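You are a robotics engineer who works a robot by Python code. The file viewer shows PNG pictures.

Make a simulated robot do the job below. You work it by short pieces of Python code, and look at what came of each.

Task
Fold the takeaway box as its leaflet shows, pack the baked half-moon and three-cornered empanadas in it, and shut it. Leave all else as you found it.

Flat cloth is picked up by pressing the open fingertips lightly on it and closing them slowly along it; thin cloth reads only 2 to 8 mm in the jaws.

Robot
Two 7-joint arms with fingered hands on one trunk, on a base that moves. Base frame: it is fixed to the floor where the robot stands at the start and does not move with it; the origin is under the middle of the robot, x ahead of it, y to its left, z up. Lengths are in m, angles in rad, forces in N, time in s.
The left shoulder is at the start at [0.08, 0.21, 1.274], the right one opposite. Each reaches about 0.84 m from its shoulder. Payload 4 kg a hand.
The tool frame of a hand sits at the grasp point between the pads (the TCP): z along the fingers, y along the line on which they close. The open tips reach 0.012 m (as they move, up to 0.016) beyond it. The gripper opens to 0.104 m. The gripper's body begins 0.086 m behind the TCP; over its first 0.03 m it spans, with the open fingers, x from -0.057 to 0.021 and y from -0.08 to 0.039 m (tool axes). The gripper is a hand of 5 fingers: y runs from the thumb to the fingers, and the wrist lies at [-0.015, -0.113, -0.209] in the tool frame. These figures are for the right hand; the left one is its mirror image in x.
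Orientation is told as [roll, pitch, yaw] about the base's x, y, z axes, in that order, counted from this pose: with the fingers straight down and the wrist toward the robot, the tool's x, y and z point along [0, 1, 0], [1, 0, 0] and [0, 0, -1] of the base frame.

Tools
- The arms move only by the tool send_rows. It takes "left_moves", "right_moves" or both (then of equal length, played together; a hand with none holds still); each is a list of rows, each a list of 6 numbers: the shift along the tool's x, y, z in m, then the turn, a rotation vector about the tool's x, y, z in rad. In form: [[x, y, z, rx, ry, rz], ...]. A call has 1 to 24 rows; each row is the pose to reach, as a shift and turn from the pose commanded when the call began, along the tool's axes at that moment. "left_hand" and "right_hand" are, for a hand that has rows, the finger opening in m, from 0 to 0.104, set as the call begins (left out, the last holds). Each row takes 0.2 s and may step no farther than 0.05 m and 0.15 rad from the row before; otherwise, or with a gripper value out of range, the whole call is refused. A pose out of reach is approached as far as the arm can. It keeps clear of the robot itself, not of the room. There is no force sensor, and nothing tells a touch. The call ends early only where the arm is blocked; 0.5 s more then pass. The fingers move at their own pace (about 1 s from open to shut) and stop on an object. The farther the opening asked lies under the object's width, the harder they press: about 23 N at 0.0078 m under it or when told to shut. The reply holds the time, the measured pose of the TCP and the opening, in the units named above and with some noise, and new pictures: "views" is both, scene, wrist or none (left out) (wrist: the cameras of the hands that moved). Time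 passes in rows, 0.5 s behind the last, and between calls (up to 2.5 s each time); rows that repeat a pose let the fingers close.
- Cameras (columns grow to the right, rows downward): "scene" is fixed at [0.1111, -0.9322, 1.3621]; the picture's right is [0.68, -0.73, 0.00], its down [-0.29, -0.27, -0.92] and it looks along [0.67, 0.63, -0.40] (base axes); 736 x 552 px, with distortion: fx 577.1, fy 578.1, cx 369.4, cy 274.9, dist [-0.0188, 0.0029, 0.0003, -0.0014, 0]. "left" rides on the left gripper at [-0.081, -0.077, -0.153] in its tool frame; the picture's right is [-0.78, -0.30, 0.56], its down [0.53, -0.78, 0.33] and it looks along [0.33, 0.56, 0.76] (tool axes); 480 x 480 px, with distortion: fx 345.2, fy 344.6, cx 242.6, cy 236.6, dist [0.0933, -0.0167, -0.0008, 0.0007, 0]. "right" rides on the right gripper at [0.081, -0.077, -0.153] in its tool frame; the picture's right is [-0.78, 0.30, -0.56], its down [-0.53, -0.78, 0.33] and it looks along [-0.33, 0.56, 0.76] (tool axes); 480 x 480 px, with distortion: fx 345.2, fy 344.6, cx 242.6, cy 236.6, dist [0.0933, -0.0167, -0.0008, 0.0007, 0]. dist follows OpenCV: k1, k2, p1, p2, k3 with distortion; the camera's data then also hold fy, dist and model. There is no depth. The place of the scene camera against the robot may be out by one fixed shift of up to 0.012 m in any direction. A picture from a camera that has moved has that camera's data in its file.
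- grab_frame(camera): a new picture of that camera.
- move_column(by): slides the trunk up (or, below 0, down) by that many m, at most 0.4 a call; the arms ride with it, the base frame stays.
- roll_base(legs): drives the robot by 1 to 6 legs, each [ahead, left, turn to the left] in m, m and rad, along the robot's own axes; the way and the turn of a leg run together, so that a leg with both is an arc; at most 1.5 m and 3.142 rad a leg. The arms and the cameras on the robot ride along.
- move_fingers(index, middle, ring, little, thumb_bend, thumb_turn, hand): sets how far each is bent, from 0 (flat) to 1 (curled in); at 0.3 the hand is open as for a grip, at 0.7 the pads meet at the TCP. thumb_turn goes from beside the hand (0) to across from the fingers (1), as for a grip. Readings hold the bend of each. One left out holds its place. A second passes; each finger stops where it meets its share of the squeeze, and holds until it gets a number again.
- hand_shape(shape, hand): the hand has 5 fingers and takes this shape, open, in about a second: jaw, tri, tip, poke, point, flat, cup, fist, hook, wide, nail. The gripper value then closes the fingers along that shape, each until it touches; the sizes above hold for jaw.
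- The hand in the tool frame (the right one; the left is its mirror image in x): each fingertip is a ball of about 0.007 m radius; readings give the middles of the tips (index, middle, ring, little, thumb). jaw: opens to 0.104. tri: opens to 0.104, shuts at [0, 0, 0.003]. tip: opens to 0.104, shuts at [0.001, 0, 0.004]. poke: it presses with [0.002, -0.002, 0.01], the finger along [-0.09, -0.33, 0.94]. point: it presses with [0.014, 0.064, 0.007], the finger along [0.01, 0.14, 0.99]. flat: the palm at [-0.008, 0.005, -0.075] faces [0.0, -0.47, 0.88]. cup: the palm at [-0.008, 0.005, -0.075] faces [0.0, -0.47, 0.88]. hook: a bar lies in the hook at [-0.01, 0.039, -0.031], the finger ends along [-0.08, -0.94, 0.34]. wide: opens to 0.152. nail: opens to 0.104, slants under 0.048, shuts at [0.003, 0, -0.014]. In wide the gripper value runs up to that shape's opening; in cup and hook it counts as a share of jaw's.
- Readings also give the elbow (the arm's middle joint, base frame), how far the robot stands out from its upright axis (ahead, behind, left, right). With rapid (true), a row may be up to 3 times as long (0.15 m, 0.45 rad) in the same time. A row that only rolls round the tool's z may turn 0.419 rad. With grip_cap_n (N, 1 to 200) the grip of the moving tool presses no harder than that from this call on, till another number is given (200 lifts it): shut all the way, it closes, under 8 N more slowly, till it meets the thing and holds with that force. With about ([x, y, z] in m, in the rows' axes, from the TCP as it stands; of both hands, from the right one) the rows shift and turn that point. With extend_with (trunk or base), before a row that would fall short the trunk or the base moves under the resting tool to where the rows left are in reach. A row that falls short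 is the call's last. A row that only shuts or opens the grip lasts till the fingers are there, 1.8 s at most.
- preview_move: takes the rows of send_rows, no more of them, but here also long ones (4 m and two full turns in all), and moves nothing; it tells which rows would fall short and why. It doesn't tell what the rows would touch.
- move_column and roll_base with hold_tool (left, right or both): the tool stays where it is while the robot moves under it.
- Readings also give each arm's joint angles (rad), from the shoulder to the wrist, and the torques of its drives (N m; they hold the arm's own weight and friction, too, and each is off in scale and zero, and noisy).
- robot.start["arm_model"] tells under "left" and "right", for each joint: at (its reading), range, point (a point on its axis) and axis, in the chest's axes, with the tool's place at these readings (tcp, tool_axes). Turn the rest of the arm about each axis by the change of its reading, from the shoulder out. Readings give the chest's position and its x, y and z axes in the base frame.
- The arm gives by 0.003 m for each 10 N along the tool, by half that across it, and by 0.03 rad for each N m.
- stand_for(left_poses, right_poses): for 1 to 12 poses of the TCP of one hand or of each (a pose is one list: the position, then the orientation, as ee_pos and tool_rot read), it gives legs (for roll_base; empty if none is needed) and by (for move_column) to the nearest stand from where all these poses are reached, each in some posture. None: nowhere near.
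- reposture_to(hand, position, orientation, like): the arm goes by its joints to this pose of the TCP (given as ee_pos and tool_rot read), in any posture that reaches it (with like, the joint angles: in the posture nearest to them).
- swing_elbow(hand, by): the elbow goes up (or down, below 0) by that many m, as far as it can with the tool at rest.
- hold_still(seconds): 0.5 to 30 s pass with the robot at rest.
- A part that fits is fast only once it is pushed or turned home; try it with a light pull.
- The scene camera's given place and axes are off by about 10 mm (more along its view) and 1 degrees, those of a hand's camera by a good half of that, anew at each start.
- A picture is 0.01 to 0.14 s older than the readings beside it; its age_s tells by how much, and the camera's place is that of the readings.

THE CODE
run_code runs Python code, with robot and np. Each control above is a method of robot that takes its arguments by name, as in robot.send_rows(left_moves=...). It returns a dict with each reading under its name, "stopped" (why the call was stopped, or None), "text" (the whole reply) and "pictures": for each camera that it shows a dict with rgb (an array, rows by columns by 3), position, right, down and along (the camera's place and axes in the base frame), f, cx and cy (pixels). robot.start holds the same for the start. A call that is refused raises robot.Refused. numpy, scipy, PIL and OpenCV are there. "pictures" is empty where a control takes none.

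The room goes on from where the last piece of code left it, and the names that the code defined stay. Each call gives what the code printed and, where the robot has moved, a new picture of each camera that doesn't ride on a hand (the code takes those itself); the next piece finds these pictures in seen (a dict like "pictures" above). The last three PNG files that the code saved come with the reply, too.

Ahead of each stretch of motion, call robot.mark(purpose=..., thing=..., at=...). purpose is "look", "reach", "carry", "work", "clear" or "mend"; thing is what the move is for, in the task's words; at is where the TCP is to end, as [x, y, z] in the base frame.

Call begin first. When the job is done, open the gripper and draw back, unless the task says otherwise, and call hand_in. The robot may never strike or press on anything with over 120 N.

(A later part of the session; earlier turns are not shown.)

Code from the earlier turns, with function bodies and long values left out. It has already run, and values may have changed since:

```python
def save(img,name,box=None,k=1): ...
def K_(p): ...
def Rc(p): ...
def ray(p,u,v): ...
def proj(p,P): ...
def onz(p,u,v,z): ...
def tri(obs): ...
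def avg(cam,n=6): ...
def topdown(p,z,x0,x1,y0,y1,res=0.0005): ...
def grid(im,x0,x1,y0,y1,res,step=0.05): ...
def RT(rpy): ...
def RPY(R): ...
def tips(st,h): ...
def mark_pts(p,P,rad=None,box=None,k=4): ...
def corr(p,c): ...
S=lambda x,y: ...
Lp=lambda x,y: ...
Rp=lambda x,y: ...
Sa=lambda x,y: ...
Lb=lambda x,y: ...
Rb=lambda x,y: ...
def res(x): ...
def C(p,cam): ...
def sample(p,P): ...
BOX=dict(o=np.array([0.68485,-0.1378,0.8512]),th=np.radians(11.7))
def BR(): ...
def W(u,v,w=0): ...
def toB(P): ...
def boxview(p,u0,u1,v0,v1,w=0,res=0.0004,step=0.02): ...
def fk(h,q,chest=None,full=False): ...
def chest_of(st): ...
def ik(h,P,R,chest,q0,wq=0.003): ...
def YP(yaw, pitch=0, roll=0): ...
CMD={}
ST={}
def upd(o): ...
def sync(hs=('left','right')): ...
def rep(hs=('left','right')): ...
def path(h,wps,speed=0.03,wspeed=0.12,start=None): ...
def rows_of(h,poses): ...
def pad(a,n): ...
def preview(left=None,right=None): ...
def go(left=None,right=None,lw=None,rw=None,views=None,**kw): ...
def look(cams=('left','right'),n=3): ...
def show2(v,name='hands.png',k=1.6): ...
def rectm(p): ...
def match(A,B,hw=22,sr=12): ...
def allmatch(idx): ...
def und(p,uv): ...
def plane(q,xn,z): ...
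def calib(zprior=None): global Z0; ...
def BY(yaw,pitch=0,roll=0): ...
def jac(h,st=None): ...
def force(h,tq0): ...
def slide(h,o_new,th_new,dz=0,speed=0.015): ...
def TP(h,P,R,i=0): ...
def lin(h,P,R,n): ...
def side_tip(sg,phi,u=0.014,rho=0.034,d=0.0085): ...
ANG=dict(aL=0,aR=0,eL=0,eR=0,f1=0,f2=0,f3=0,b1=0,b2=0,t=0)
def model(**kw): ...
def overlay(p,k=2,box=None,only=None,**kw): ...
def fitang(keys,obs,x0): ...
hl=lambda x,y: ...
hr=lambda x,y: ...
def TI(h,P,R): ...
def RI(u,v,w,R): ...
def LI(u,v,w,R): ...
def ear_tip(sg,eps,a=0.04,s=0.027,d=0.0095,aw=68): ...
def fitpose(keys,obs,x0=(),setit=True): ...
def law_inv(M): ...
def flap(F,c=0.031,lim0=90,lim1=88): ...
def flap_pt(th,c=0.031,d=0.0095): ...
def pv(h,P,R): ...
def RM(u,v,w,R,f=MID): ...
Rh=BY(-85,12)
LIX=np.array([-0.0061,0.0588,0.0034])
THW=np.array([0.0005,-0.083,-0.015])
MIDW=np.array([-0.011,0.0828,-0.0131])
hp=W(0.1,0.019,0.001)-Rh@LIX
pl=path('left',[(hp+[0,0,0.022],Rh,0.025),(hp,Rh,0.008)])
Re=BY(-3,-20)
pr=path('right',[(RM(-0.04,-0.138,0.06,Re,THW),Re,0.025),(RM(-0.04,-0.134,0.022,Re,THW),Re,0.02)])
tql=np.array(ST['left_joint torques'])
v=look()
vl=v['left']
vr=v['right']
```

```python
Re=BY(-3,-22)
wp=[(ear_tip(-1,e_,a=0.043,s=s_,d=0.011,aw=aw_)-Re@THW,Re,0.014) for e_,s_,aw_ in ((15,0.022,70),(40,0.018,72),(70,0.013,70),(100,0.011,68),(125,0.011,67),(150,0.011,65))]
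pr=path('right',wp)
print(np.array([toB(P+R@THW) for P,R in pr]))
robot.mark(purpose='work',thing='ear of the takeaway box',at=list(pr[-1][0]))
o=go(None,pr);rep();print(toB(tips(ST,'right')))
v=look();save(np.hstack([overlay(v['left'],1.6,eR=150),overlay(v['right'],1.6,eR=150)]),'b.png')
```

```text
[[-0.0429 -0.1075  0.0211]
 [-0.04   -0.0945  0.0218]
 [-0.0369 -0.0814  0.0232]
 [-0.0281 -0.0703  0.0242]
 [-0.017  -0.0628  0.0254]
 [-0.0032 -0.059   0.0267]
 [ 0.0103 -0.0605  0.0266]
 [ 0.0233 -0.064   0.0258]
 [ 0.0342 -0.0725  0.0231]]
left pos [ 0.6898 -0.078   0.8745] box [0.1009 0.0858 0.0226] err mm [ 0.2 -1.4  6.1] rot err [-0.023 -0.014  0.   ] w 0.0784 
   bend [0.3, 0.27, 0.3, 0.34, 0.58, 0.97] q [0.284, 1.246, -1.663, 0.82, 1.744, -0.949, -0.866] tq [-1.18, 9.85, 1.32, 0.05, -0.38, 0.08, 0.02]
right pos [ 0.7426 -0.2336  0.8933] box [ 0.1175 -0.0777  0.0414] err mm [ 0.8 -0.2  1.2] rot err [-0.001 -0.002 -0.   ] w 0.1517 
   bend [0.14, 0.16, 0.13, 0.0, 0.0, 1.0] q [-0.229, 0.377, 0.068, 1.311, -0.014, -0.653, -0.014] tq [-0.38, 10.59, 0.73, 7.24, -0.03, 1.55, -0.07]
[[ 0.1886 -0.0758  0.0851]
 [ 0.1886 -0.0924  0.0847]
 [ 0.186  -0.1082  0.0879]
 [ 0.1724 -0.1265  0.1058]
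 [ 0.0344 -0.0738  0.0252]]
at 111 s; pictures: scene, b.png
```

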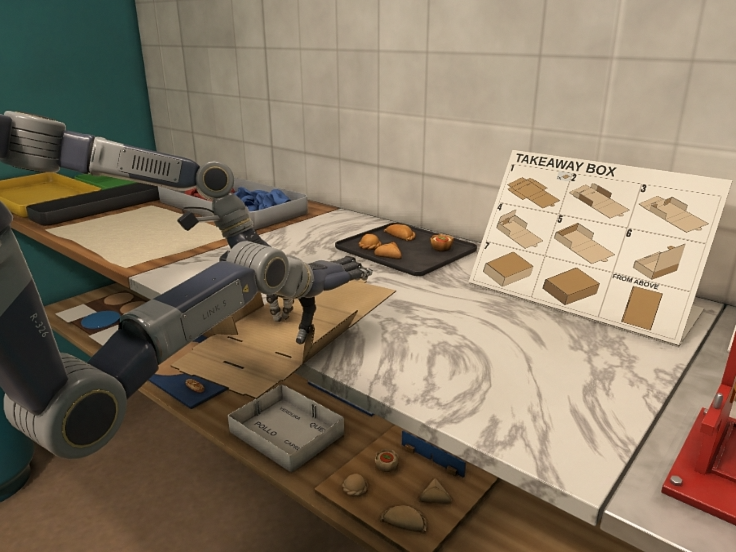

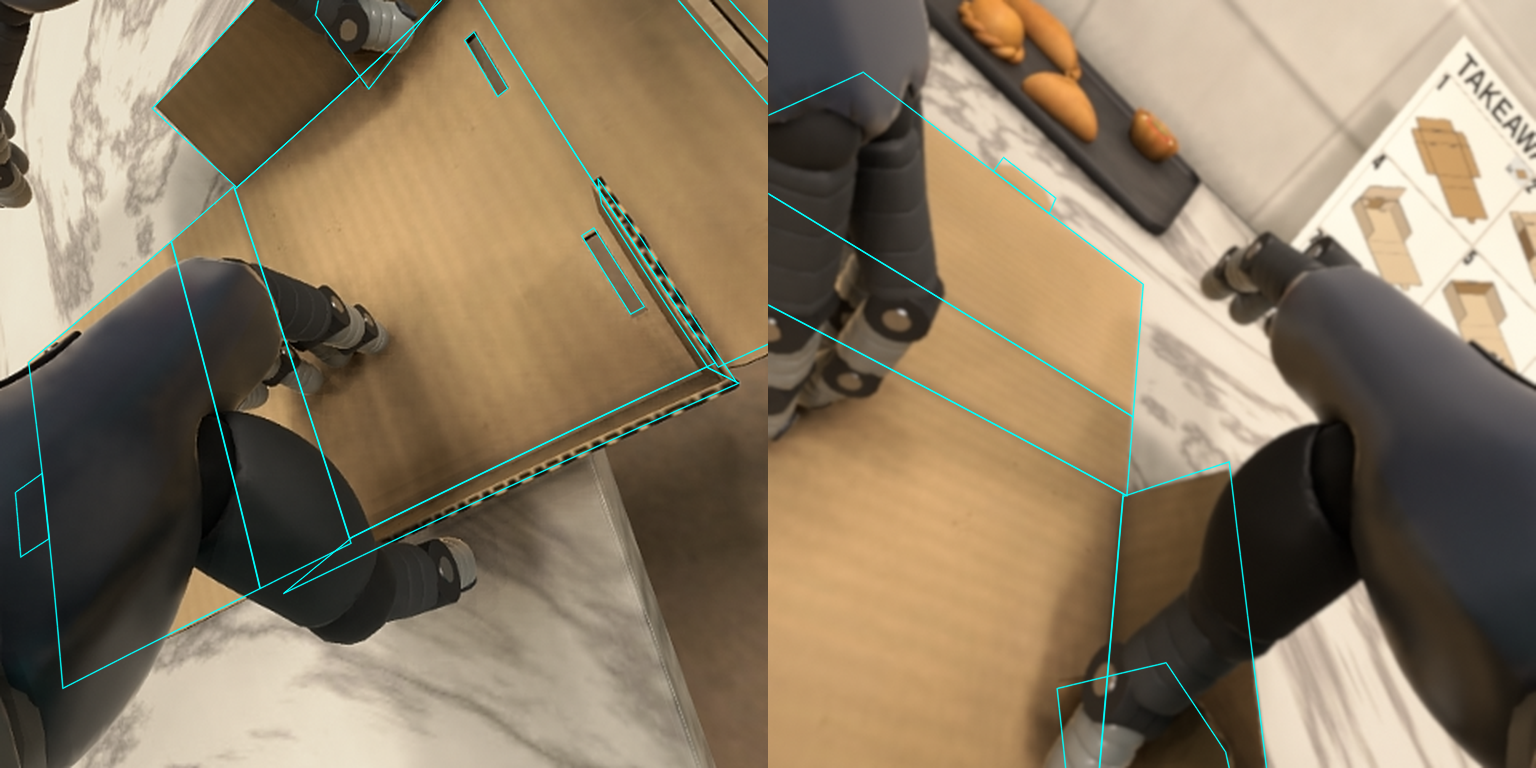

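```python
wp=[(ear_tip(-1,e_,a=0.044,s=0.012,d=0.011,aw=67)-Re@THW,Re,0.02) for e_ in (120,90,62)]
Ra=BY(0,-15)
pr=path('right',wp+[(RM(-0.09,-0.06,0.04,Re,THW),Re,0.035),(RM(-0.128,-0.025,0.05,Ra,MIDW),Ra,0.04),(RM(-0.13,-0.02,-0.018,Ra,MIDW),Ra,0.03),(RM(-0.092,-0.02,-0.028,Ra,MIDW),Ra,0.02)])
print(np.array([np.r_[toB(P+R@THW),toB(P+R@MIDW)] for P,R in pr]))
preview(None,pr)
```

```text
[[ 0.0193 -0.0619  0.0277  0.173  -0.0815  0.0881]
 [ 0.0013 -0.0594  0.0282  0.1549 -0.079   0.0886]
 [-0.0157 -0.0637  0.0269  0.1379 -0.0833  0.0872]
 [-0.0337 -0.0694  0.025   0.1199 -0.0889  0.0853]
 [-0.0645 -0.0651  0.0351  0.0891 -0.0847  0.0954]
 [-0.0987 -0.0582  0.0403  0.0553 -0.0774  0.0998]
 [-0.1393 -0.0493  0.0398  0.0161 -0.0671  0.0959]
 [-0.1851 -0.0388  0.0363 -0.0284 -0.0552  0.0891]
 [-0.2294 -0.0283  0.0305 -0.0714 -0.0433  0.0798]
 [-0.2653 -0.0196  0.0226 -0.1061 -0.0331  0.0685]
 [-0.2861 -0.0143  0.013  -0.1258 -0.0264  0.0554]
 [-0.2896 -0.0124 -0.0049 -0.129  -0.0239  0.0362]
 [-0.2906 -0.0105 -0.0396 -0.13   -0.022   0.0015]
 [-0.2903 -0.0082 -0.0601 -0.1297 -0.0197 -0.0191]
 [-0.2772 -0.0076 -0.0665 -0.1165 -0.0191 -0.0254]
 [-0.2526 -0.0085 -0.0691 -0.092  -0.02   -0.028 ]]
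right 16 every row is in reach
right fingertips at the last pose, as now bent (base frame): [[0.52, -0.208, 0.825], [0.525, -0.224, 0.824], [0.528, -0.24, 0.828], [0.521, -0.261, 0.847], [0.365, -0.251, 0.784]]
at 111 s; pictures: scene
```

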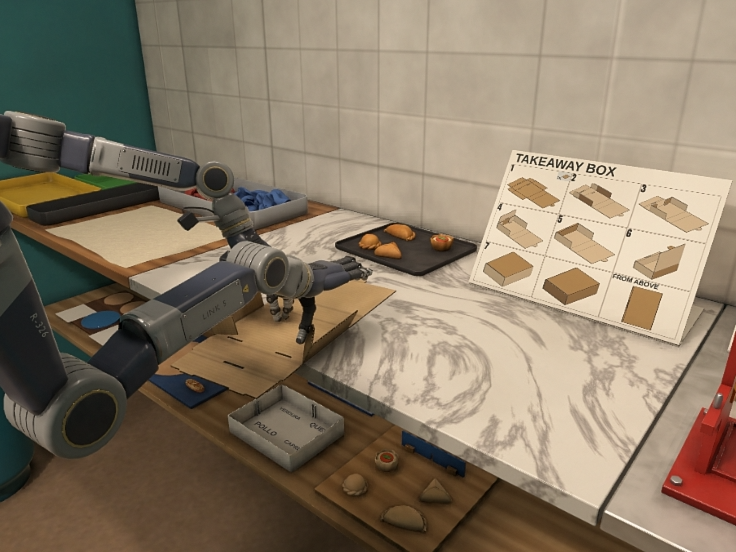

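```python
robot.mark(purpose='reach',thing='front wall of the takeaway box',at=list(pr[-1][0]))
o=go(None,pr);rep();print(toB(tips(ST,'left'))[[0,1,4]],toB(tips(ST,'right')))
v=look(['left','right','scene']);save(np.hstack([overlay(v['left'],1.6,eR=85),overlay(v['right'],1.6,eR=85)]),'b.png');save(overlay(v['scene'],5,(130,260,400,430),eR=85),'c.png')
```

```text
left pos [ 0.6899 -0.0782  0.8746] box [0.101  0.0856 0.0227] err mm [ 0.3 -1.6  6.2] rot err [-0.023 -0.014  0.   ] w 0.0784 
   bend [0.3, 0.27, 0.3, 0.34, 0.58, 0.97] q [0.281, 1.248, -1.662, 0.815, 1.747, -0.951, -0.867] tq [-1.84, 9.51, 1.5, -0.05, -0.29, 0.02, -0.04]
right pos [ 0.448  -0.2301  0.7889] box [-0.1689 -0.0082 -0.063 ] err mm [-0.4  0.7 -0.9] rot err [ 0.007 -0.004 -0.004] w 0.151 
   bend [0.14, 0.16, 0.13, 0.0, 0.0, 1.0] q [-0.182, -0.536, -0.178, 1.808, -0.394, -0.387, 0.37] tq [-0.39, 0.74, 0.32, 8.27, -0.21, 1.47, -0.02]
[[0.0988 0.0281 0.0086]
 [0.1176 0.0231 0.0081]
 [0.0953 0.1198 0.0253]] [[-0.0932 -0.0031 -0.028 ]
 [-0.0934 -0.0199 -0.0284]
 [-0.0939 -0.0356 -0.0253]
 [-0.1044 -0.0547 -0.0062]
 [-0.2532 -0.0074 -0.0708]]
at 114 s; pictures: scene, b.png, c.png
```

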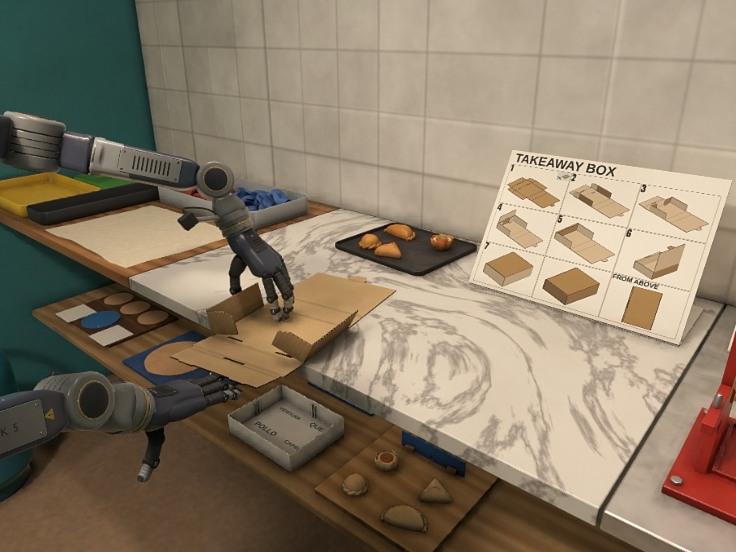

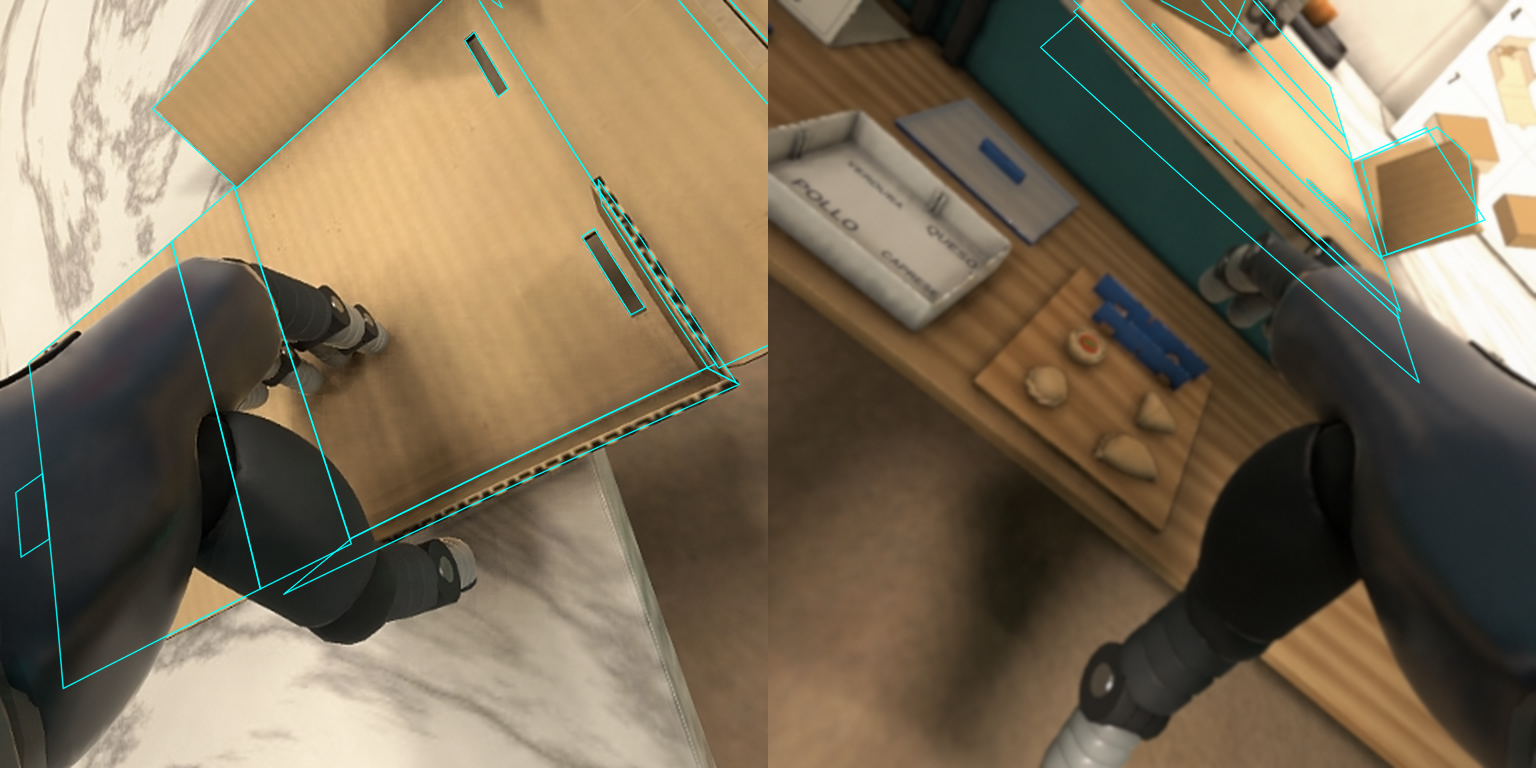

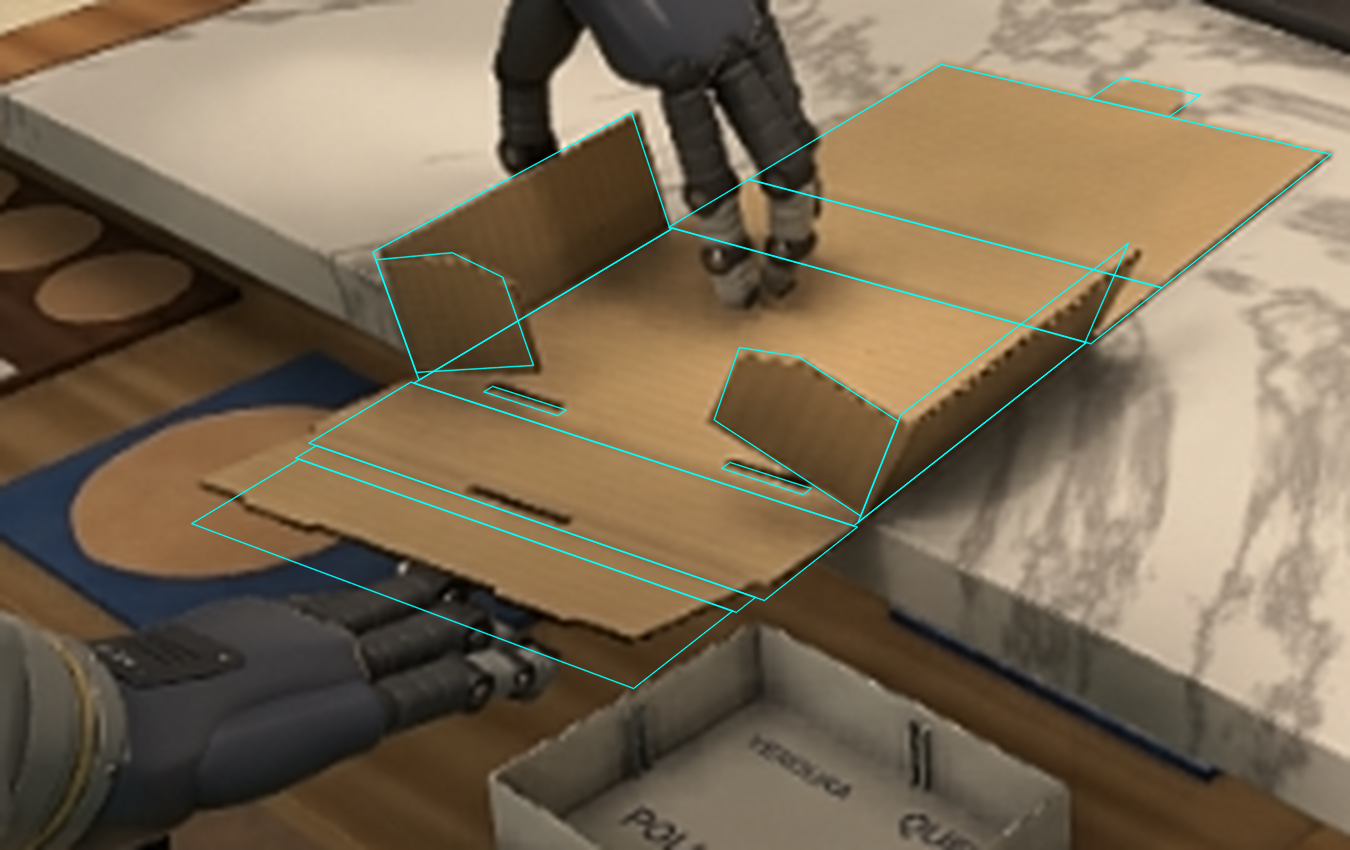

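```python
ANG.update(eR=85,aR=63)
pl=path('left',[(CMD['left'][0]-[0,0,0.003],None)])
wp=[(RM(u_,-0.02,w_,BY(0,p_),MIDW),BY(0,p_),0.014) for u_,w_,p_ in ((-0.09,0.0147,-15),(-0.083,0.037,-15),(-0.067,0.061,-14),(-0.036,0.082,-12),(-0.002,0.088,-8))]
pr=path('right',wp)
robot.mark(purpose='work',thing='front wall of the takeaway box',at=list(pr[-1][0]))
o=go(pl,pr);rep();print(toB(tips(ST,'left'))[[0,1,4]],toB(tips(ST,'right')))
v=look(['left','right','scene']);A=dict(f1=80,f2=20,f3=15);save(np.hstack([overlay(v['left'],1.6,**A),overlay(v['right'],1.6,**A)]),'b.png');save(overlay(v['scene'],5,(130,240,400,410),**A),'c.png')
```

```text
left pos [ 0.6897 -0.0779  0.8749] box [0.1008 0.0859 0.023 ] err mm [ 0.1 -1.3  9.5] rot err [-0.032 -0.018  0.003] w 0.0784 
   bend [0.3, 0.27, 0.3, 0.34, 0.58, 0.97] q [0.286, 1.243, -1.656, 0.817, 1.747, -0.946, -0.876] tq [-1.75, 8.21, 0.29, -0.49, -0.62, -0.19, -0.01]
right pos [ 0.5322 -0.212   0.9151] box [-0.0827 -0.0094  0.0632] err mm [-0.5 -0.6 -0.3] rot err [ 0.    -0.006 -0.   ] w 0.1515 
   bend [0.14, 0.16, 0.13, 0.0, 0.0, 1.0] q [-0.239, -0.061, -0.157, 2.005, -0.143, -1.164, 0.173] tq [-0.61, 4.87, 0.73, 6.74, -0.2, 1.47, 0.0]
[[0.0988 0.0283 0.0094]
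 [0.1173 0.0242 0.0095]
 [0.095  0.1201 0.0253]] [[-0.0034 -0.0038  0.0887]
 [-0.0022 -0.0205  0.0878]
 [-0.0037 -0.0363  0.0918]
 [-0.0117 -0.0553  0.1121]
 [-0.1674 -0.009   0.0656]]
at 117 s; pictures: scene, b.png, c.png
```

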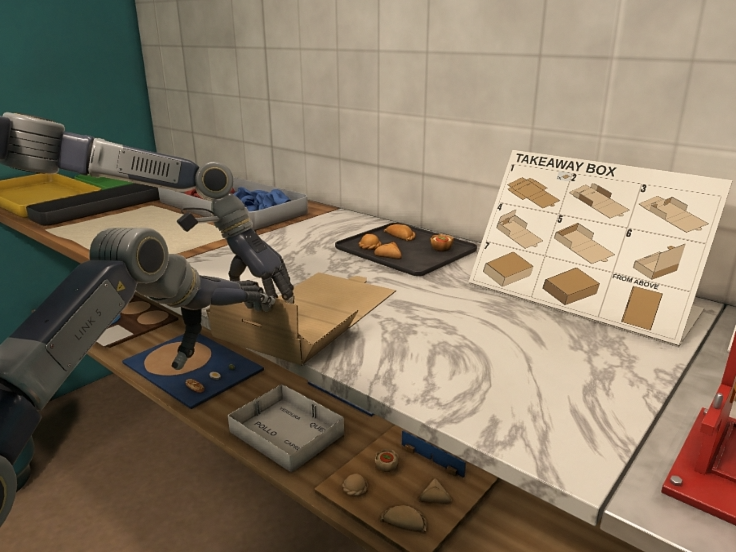

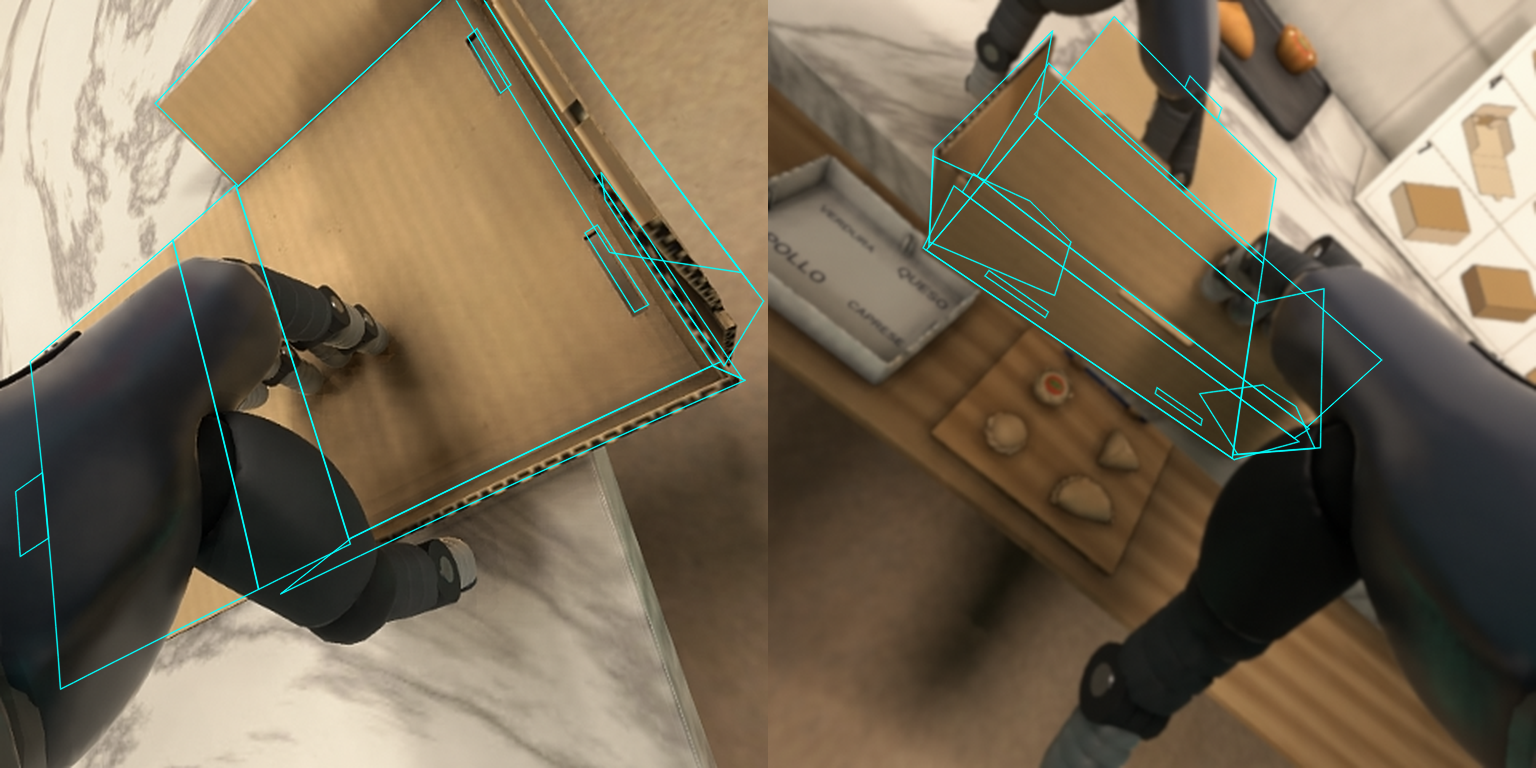

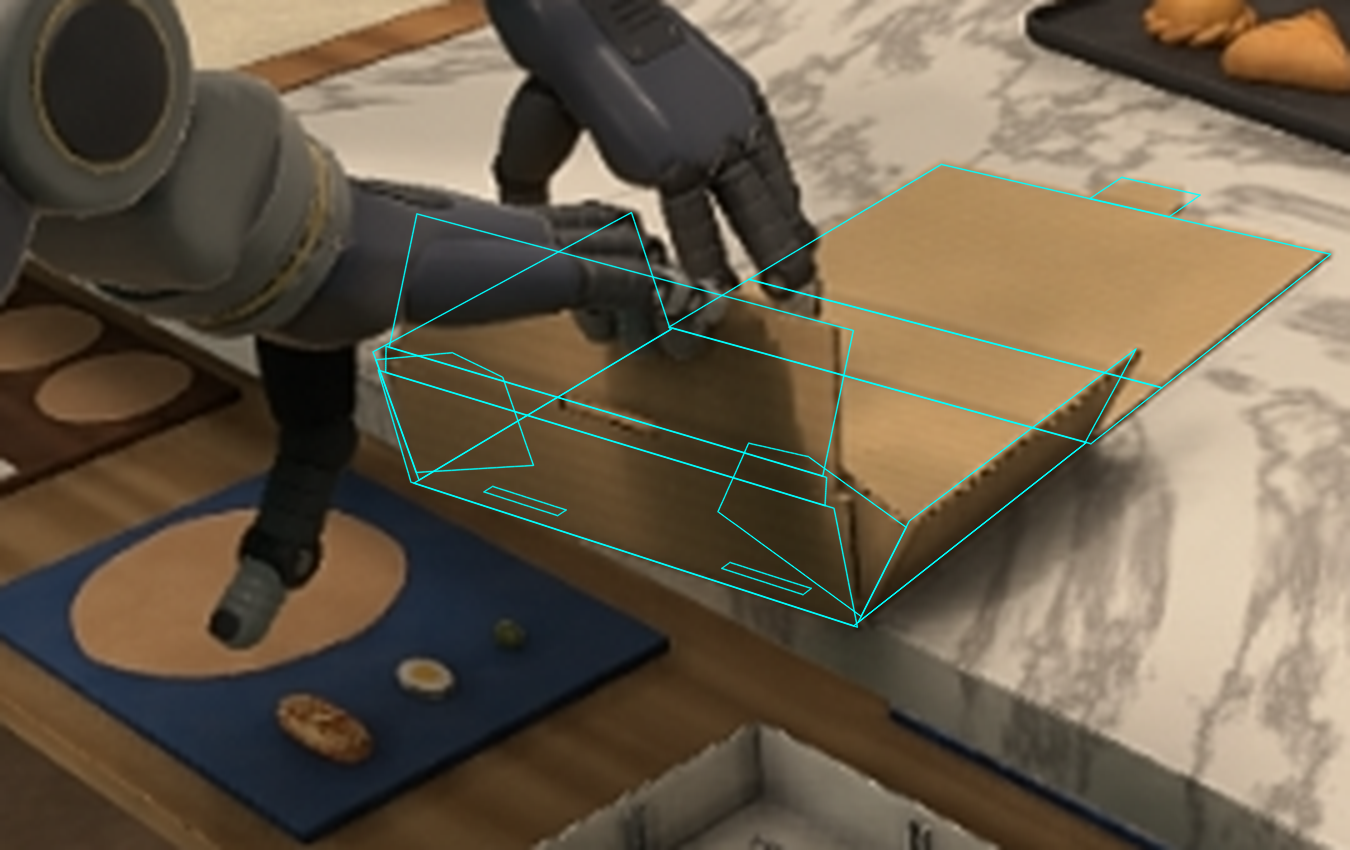

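```python
def midf(w): return np.array([-0.011,np.interp(w,[0,0.104,0.152],[0.007,0.0588,0.0828]),np.interp(w,[0,0.06,0.104,0.152],[0.004,0.0045,0.0043,-0.0131])])
R=BY(0,0)
pr=path('right',[(RM(0.0167,-0.02,0.0875,BY(0,-3),MIDW),BY(0,-3),0.012),(RM(0.028,-0.02,0.083,R,MIDW),R,0.01)])
robot.mark(purpose='work',thing='inner wall of the takeaway box',at=list(RM(0.04,-0.02,0.061,R,midf(0.104))))
o=go(None,pr)
pr=[(RM(0.030,-0.02,0.081,R,midf(0.132)),R),(RM(0.032,-0.02,0.078,R,midf(0.112)),R),(RM(0.035,-0.02,0.074,R,midf(0.104)),R),(RM(0.038,-0.02,0.067,R,midf(0.104)),R),(RM(0.04,-0.02,0.061,R,midf(0.104)),R)]
o=go(None,pr,rw=0.104);rep();print(toB(tips(ST,'right')))
v=look(['left','right','scene']);A=dict(f1=90,f2=60,f3=33);save(np.hstack([overlay(v['left'],1.6,**A),overlay(v['right'],1.6,**A)]),'b.png');save(overlay(v['scene'],5,(130,240,400,410),only=['inner','strip','front','wallR'],**A),'c.png')
```

```text
left pos [ 0.6891 -0.0769  0.8747] box [0.1005 0.087  0.0228] err mm [-0.5 -0.3  9.3] rot err [-0.03  -0.017  0.001] w 0.0798 
   bend [0.3, 0.26, 0.3, 0.34, 0.55, 0.97] q [0.284, 1.243, -1.656, 0.813, 1.747, -0.948, -0.876] tq [-2.19, 8.43, 0.63, 0.43, -0.39, 0.29, 0.06]
right pos [ 0.5966 -0.1977  0.9232] box [-0.0168 -0.01    0.0713] err mm [ 2.2 -0.5  6. ] rot err [ 0.001 -0.018 -0.   ] w 0.1039 
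   bend [0.33, 0.31, 0.3, 0.3, 0.35, 0.97] q [-0.23, 0.276, -0.143, 1.745, -0.063, -1.36, 0.152] tq [-0.26, 5.83, 0.88, 3.31, -0.07, 0.05, -0.09]
[[ 0.0373 -0.0045  0.0686]
 [ 0.0418 -0.0208  0.0681]
 [ 0.0437 -0.0374  0.0726]
 [ 0.0401 -0.0531  0.092 ]
 [-0.0734 -0.0094  0.0682]]
at 121 s; pictures: scene, b.png, c.png
```

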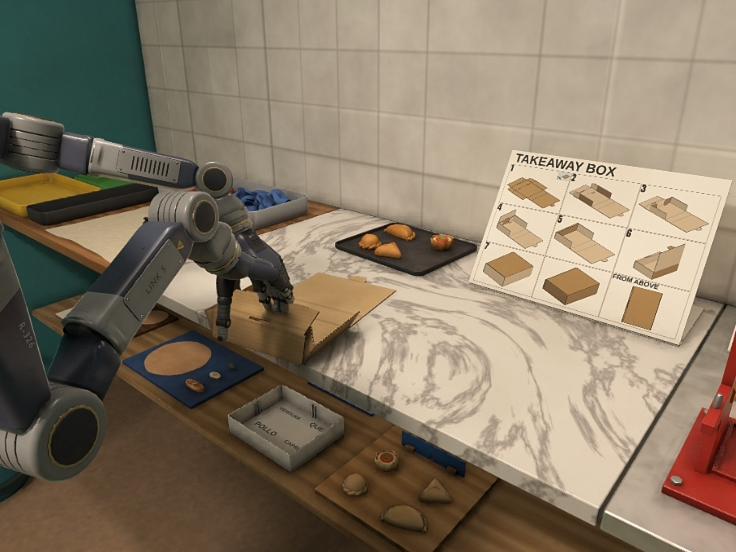

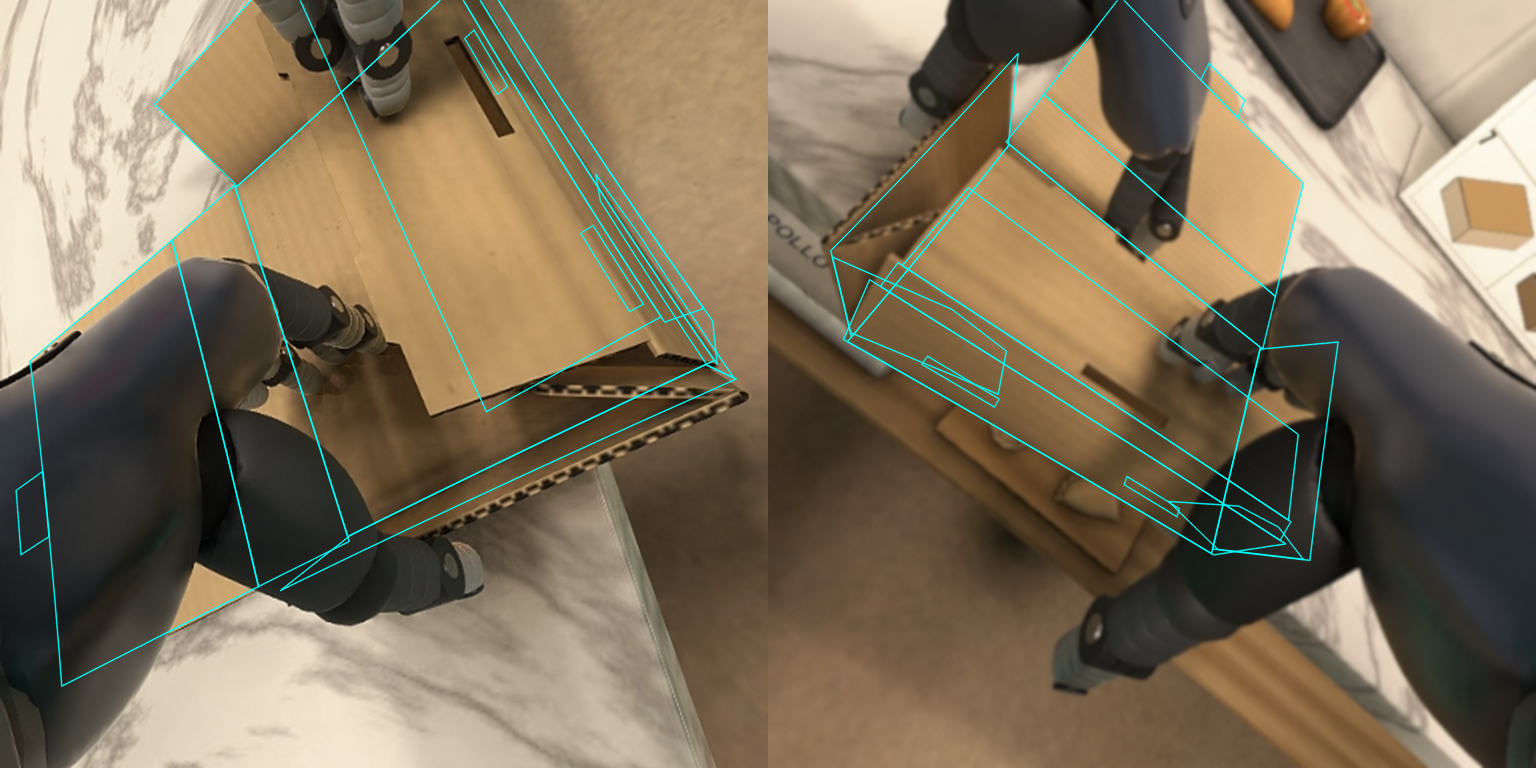

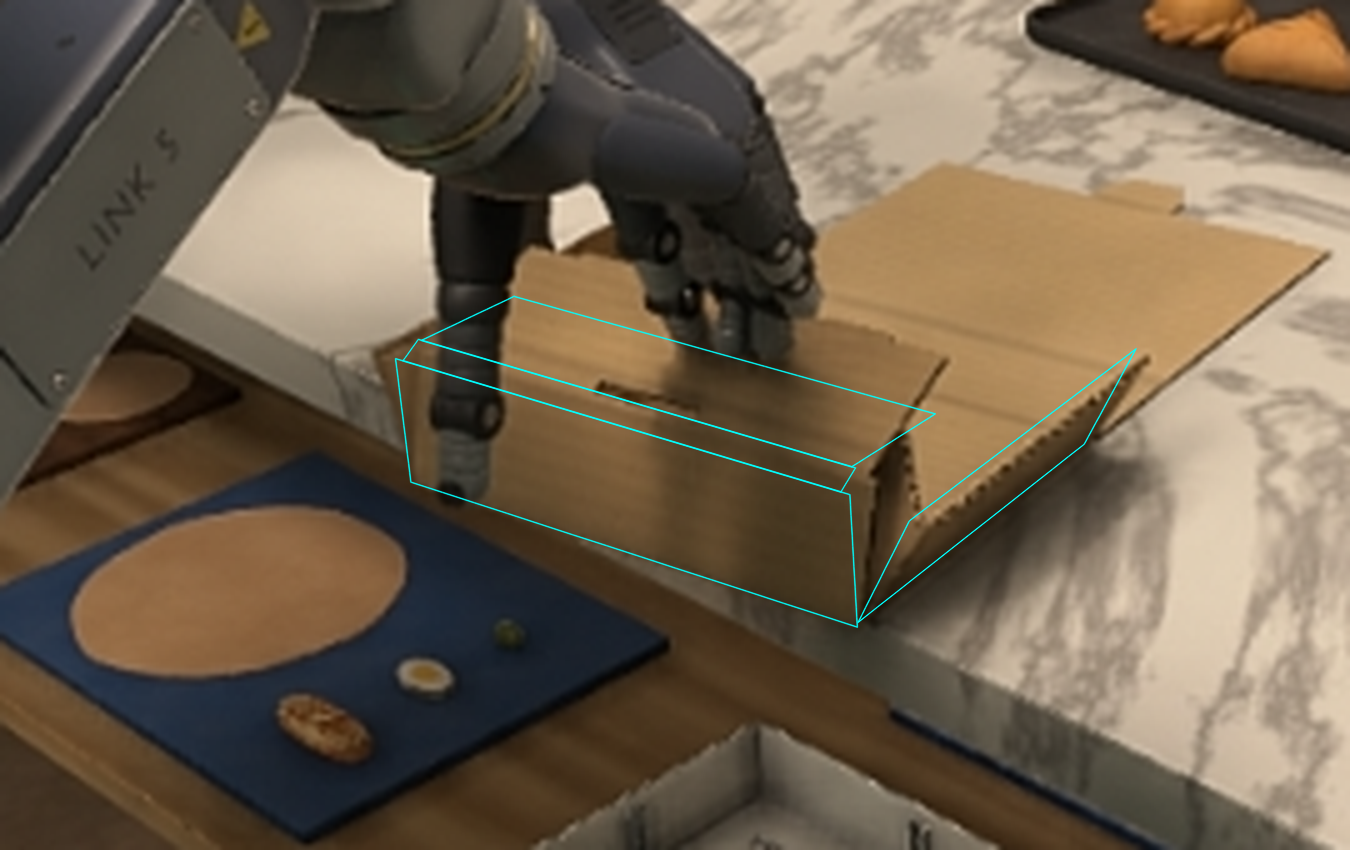

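```python
vl=v['left'];vr=v['right'];vs=v['scene']
sc_=lambda x,y:(130+x/5-.5,240+y/5-.5)
fitpose(['aL','aR','f1','f2','f3'],[(vl,'inner',3,hl(432,413)),(vl,'strip',3,hl(648,343)),(vl,'wallL',1,hl(747,396)),(vl,'wallR',2,hl(155,104)),(vl,'base',2,hl(236,186)),(vr,'wallL',1,hr(824,241)),(vr,'wallL',2,hr(1003,58)),(vr,'base',0,hr(846,341)),(vr,'inner',3,hr(1003,146)),(vs,'inner',2,sc_(947,359)),(vs,'front',2,sc_(872,478)),(vs,'wallR',2,sc_(1150,356)),(vs,'lid',2,sc_(1331,256)),(vs,'base',1,sc_(862,627))],[60,58,100,35,30])
save(np.hstack([overlay(vl,1.6,eL=120,eR=120),overlay(vr,1.6,eL=120,eR=120)]),'b.png');save(overlay(vs,8,(190,280,370,380),eL=120,eR=120,only=['inner','strip','front','wallR','earR']),'c.png')
save(vl,'a.png',(240,170,480,300),6)
```

```text
o [ 0.6104 -0.1835  0.8519] th 12.76 {'aL': np.float64(68.8), 'aR': np.float64(59.6), 'f1': np.float64(105.9), 'f2': np.float64(-7.6), 'f3': np.float64(61.6)} [ 5.1 -2.1 -8.5 -3.8 -1.2 -0.7  0.9 -1.6 -0.2  0.8 -3.8  1.6  4.7 -5.7 -0.4 -0.9 -7.3 -1.8 -2.1 -1.5 -0.1  0.7 -1.9 -0.4 -0.1 -0.3 -2.3 -0.3]
at 121 s; pictures: b.png, c.png, a.png
```

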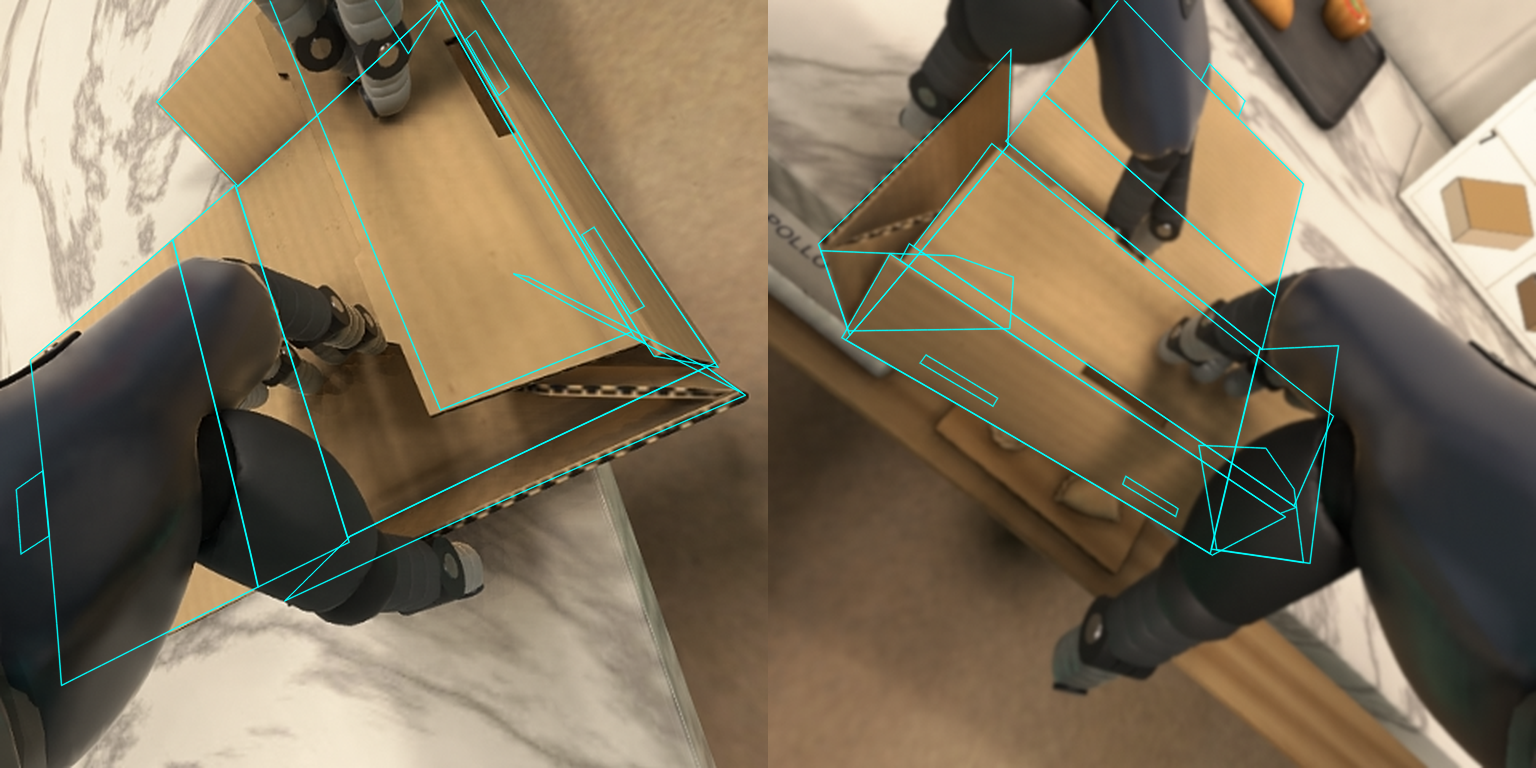

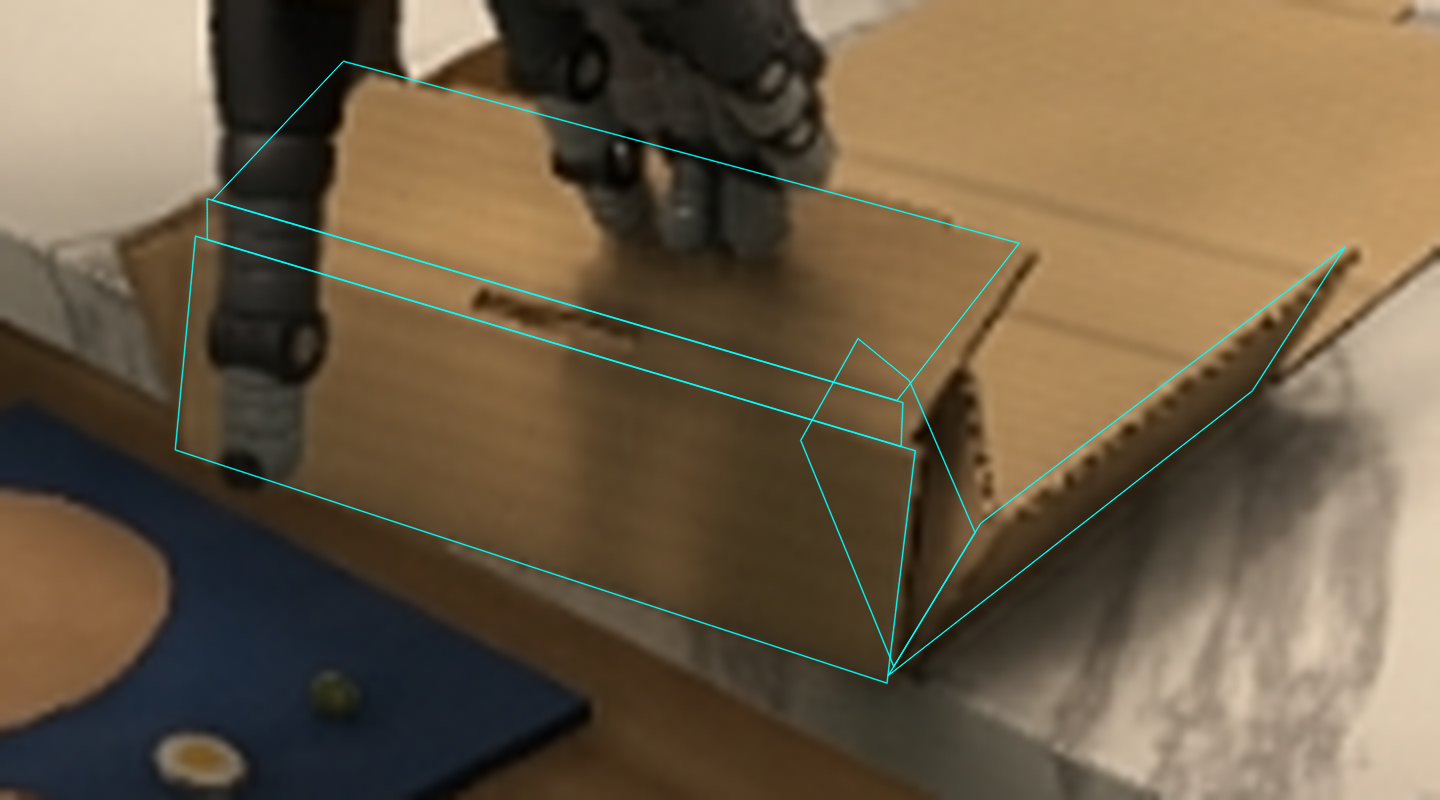

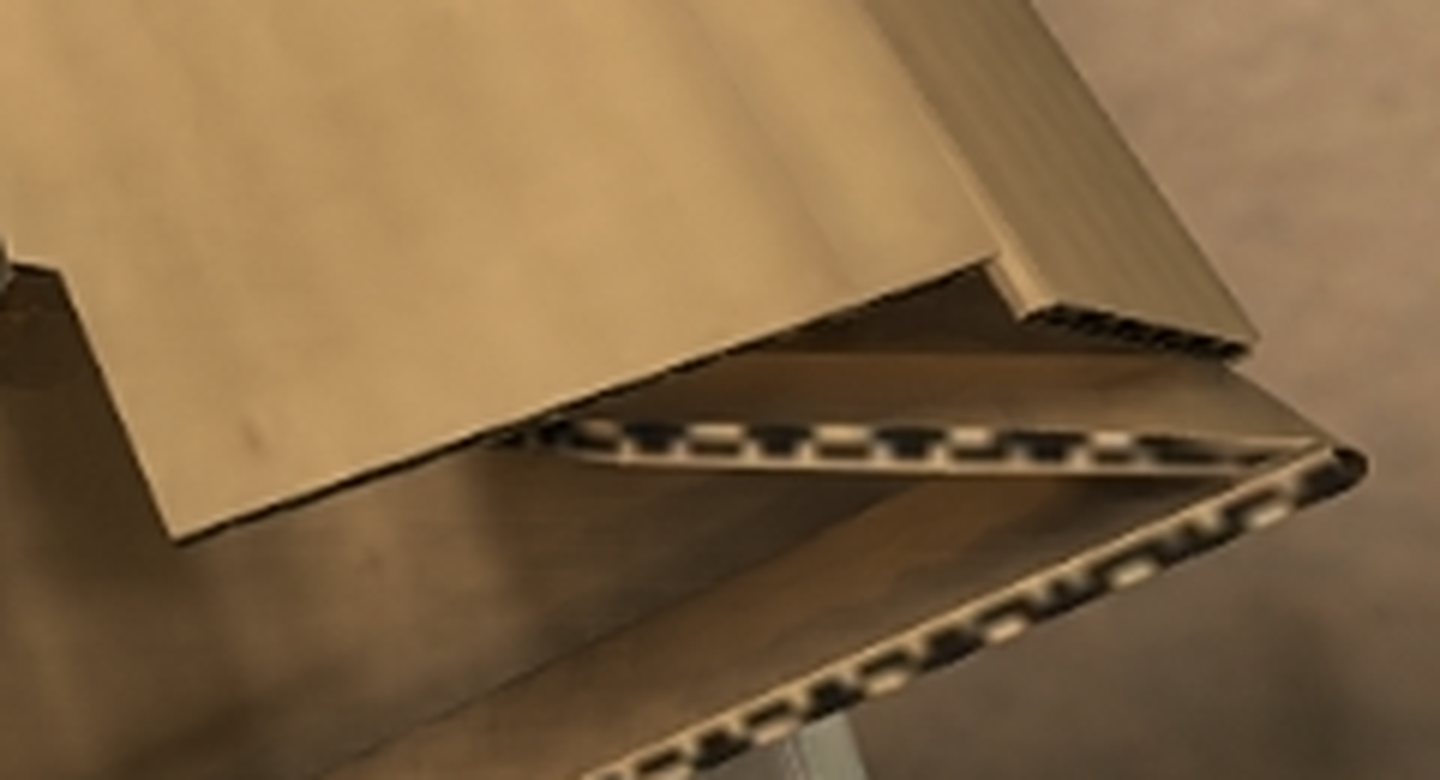

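```python
def tipsJ(w): # index and thumb tip of the right hand at opening w
    y=0.007+w*0.498;return np.array([0.006,y,0.004]),np.array([0,-y,0.0025])
IX,TB=tipsJ(0.08)
def poseX(ut,wt,pitch,vi=-0.1055,yaw=-25):
    R=BY(yaw,pitch);d=(R@(IX-TB))@BR();return W(ut,vi-d[1],wt)-R@TB,R
R=BY(0,0)
pr1=path('right',[(RM(0.028,-0.02,0.082,R,midf(0.104)),R,0.012),(RM(0.0,-0.02,0.09,R,midf(0.104)),R,0.015),(RM(-0.045,-0.03,0.085,R,midf(0.104)),R,0.02)])
P1=poseX(-0.125,0.11,15,vi=-0.135,yaw=-15);P2=poseX(-0.05,0.085,29,vi=-0.137);P3=poseX(-0.048,0.083,29)
pr2=path('right',[(*P1,0.03),(*P2,0.025)],start=pr1[-1])
pr3=path('right',[(*P3,0.01),(*poseX(0.003,0.087,29),0.012),(*poseX(0.036,0.06,15),0.012)],start=pr2[-1])
print(np.array([np.r_[toB(P+R@TB),toB(P+R@IX)] for P,R in pr2+pr3]));preview(None,pr1+pr2+pr3)
for P,R_ in(P2,pr3[-1]): print(ik('right',P,R_,chest_of(ST),np.array(ST['right_joint angles'])))
robot.mark(purpose='mend',thing='front wall of the takeaway box',at=list(pr1[-1][0]))
o=go(None,pr1)
v=look(['left','right','scene']);A=dict(f1=65,f2=20,f3=3,eL=91,eR=88);save(np.hstack([overlay(v['left'],1.6,**A),overlay(v['right'],1.6,**A)]),'b.png');save(overlay(v['scene'],5,(130,240,400,410),only=['inner','strip','front','wallR','earR'],**A),'c.png')
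```

```text
[[-0.1511 -0.0584  0.0965 -0.0575 -0.0587  0.0887]
 [-0.1466 -0.0903  0.103  -0.054  -0.0968  0.0888]
 [-0.1371 -0.1112  0.1073 -0.0463 -0.1237  0.0868]
 [-0.1223 -0.1177  0.1104 -0.0342 -0.1359  0.0836]
 [-0.1027 -0.1188  0.1079 -0.0179 -0.1409  0.0743]
 [-0.0786 -0.1168  0.0985  0.0023 -0.1425  0.0582]
 [-0.05   -0.1081  0.085   0.0261 -0.137   0.0383]
 [-0.0506 -0.0955  0.0839  0.0256 -0.1243  0.0372]
 [-0.0496 -0.0849  0.0833  0.0265 -0.1138  0.0366]
 [-0.0482 -0.0777  0.083   0.0279 -0.1066  0.0363]
 [-0.0446 -0.0745  0.0833  0.0315 -0.1034  0.0366]
 [-0.0339 -0.0742  0.0844  0.0422 -0.1031  0.0377]
 [-0.0194 -0.0753  0.0858  0.0568 -0.1042  0.0391]
 [-0.0045 -0.0765  0.0868  0.0716 -0.1054  0.0401]
 [ 0.0069 -0.0762  0.0855  0.0842 -0.1057  0.0411]
 [ 0.0167 -0.0752  0.0791  0.0967 -0.1059  0.0408]
 [ 0.0264 -0.0741  0.0703  0.1087 -0.1058  0.0382]
 [ 0.036  -0.0729  0.06    0.1202 -0.1055  0.0343]]
right 25 every row is in reach
right fingertips at the last pose, as now bent (base frame): [[0.76, -0.262, 0.886], [0.759, -0.279, 0.885], [0.757, -0.295, 0.888], [0.755, -0.312, 0.907], [0.649, -0.244, 0.917]]
(array([-0.0601,  0.6814,  0.0149,  1.2445, -0.0456, -1.7928,  0.2526]), np.float64(1.3884550001595087e-05))
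(array([-0.1631,  0.7574, -0.0402,  1.046 , -0.1232, -1.4522,  0.4079]), np.float64(2.0653934288770817e-05))
at 123 s; pictures: scene, b.png, c.png
```

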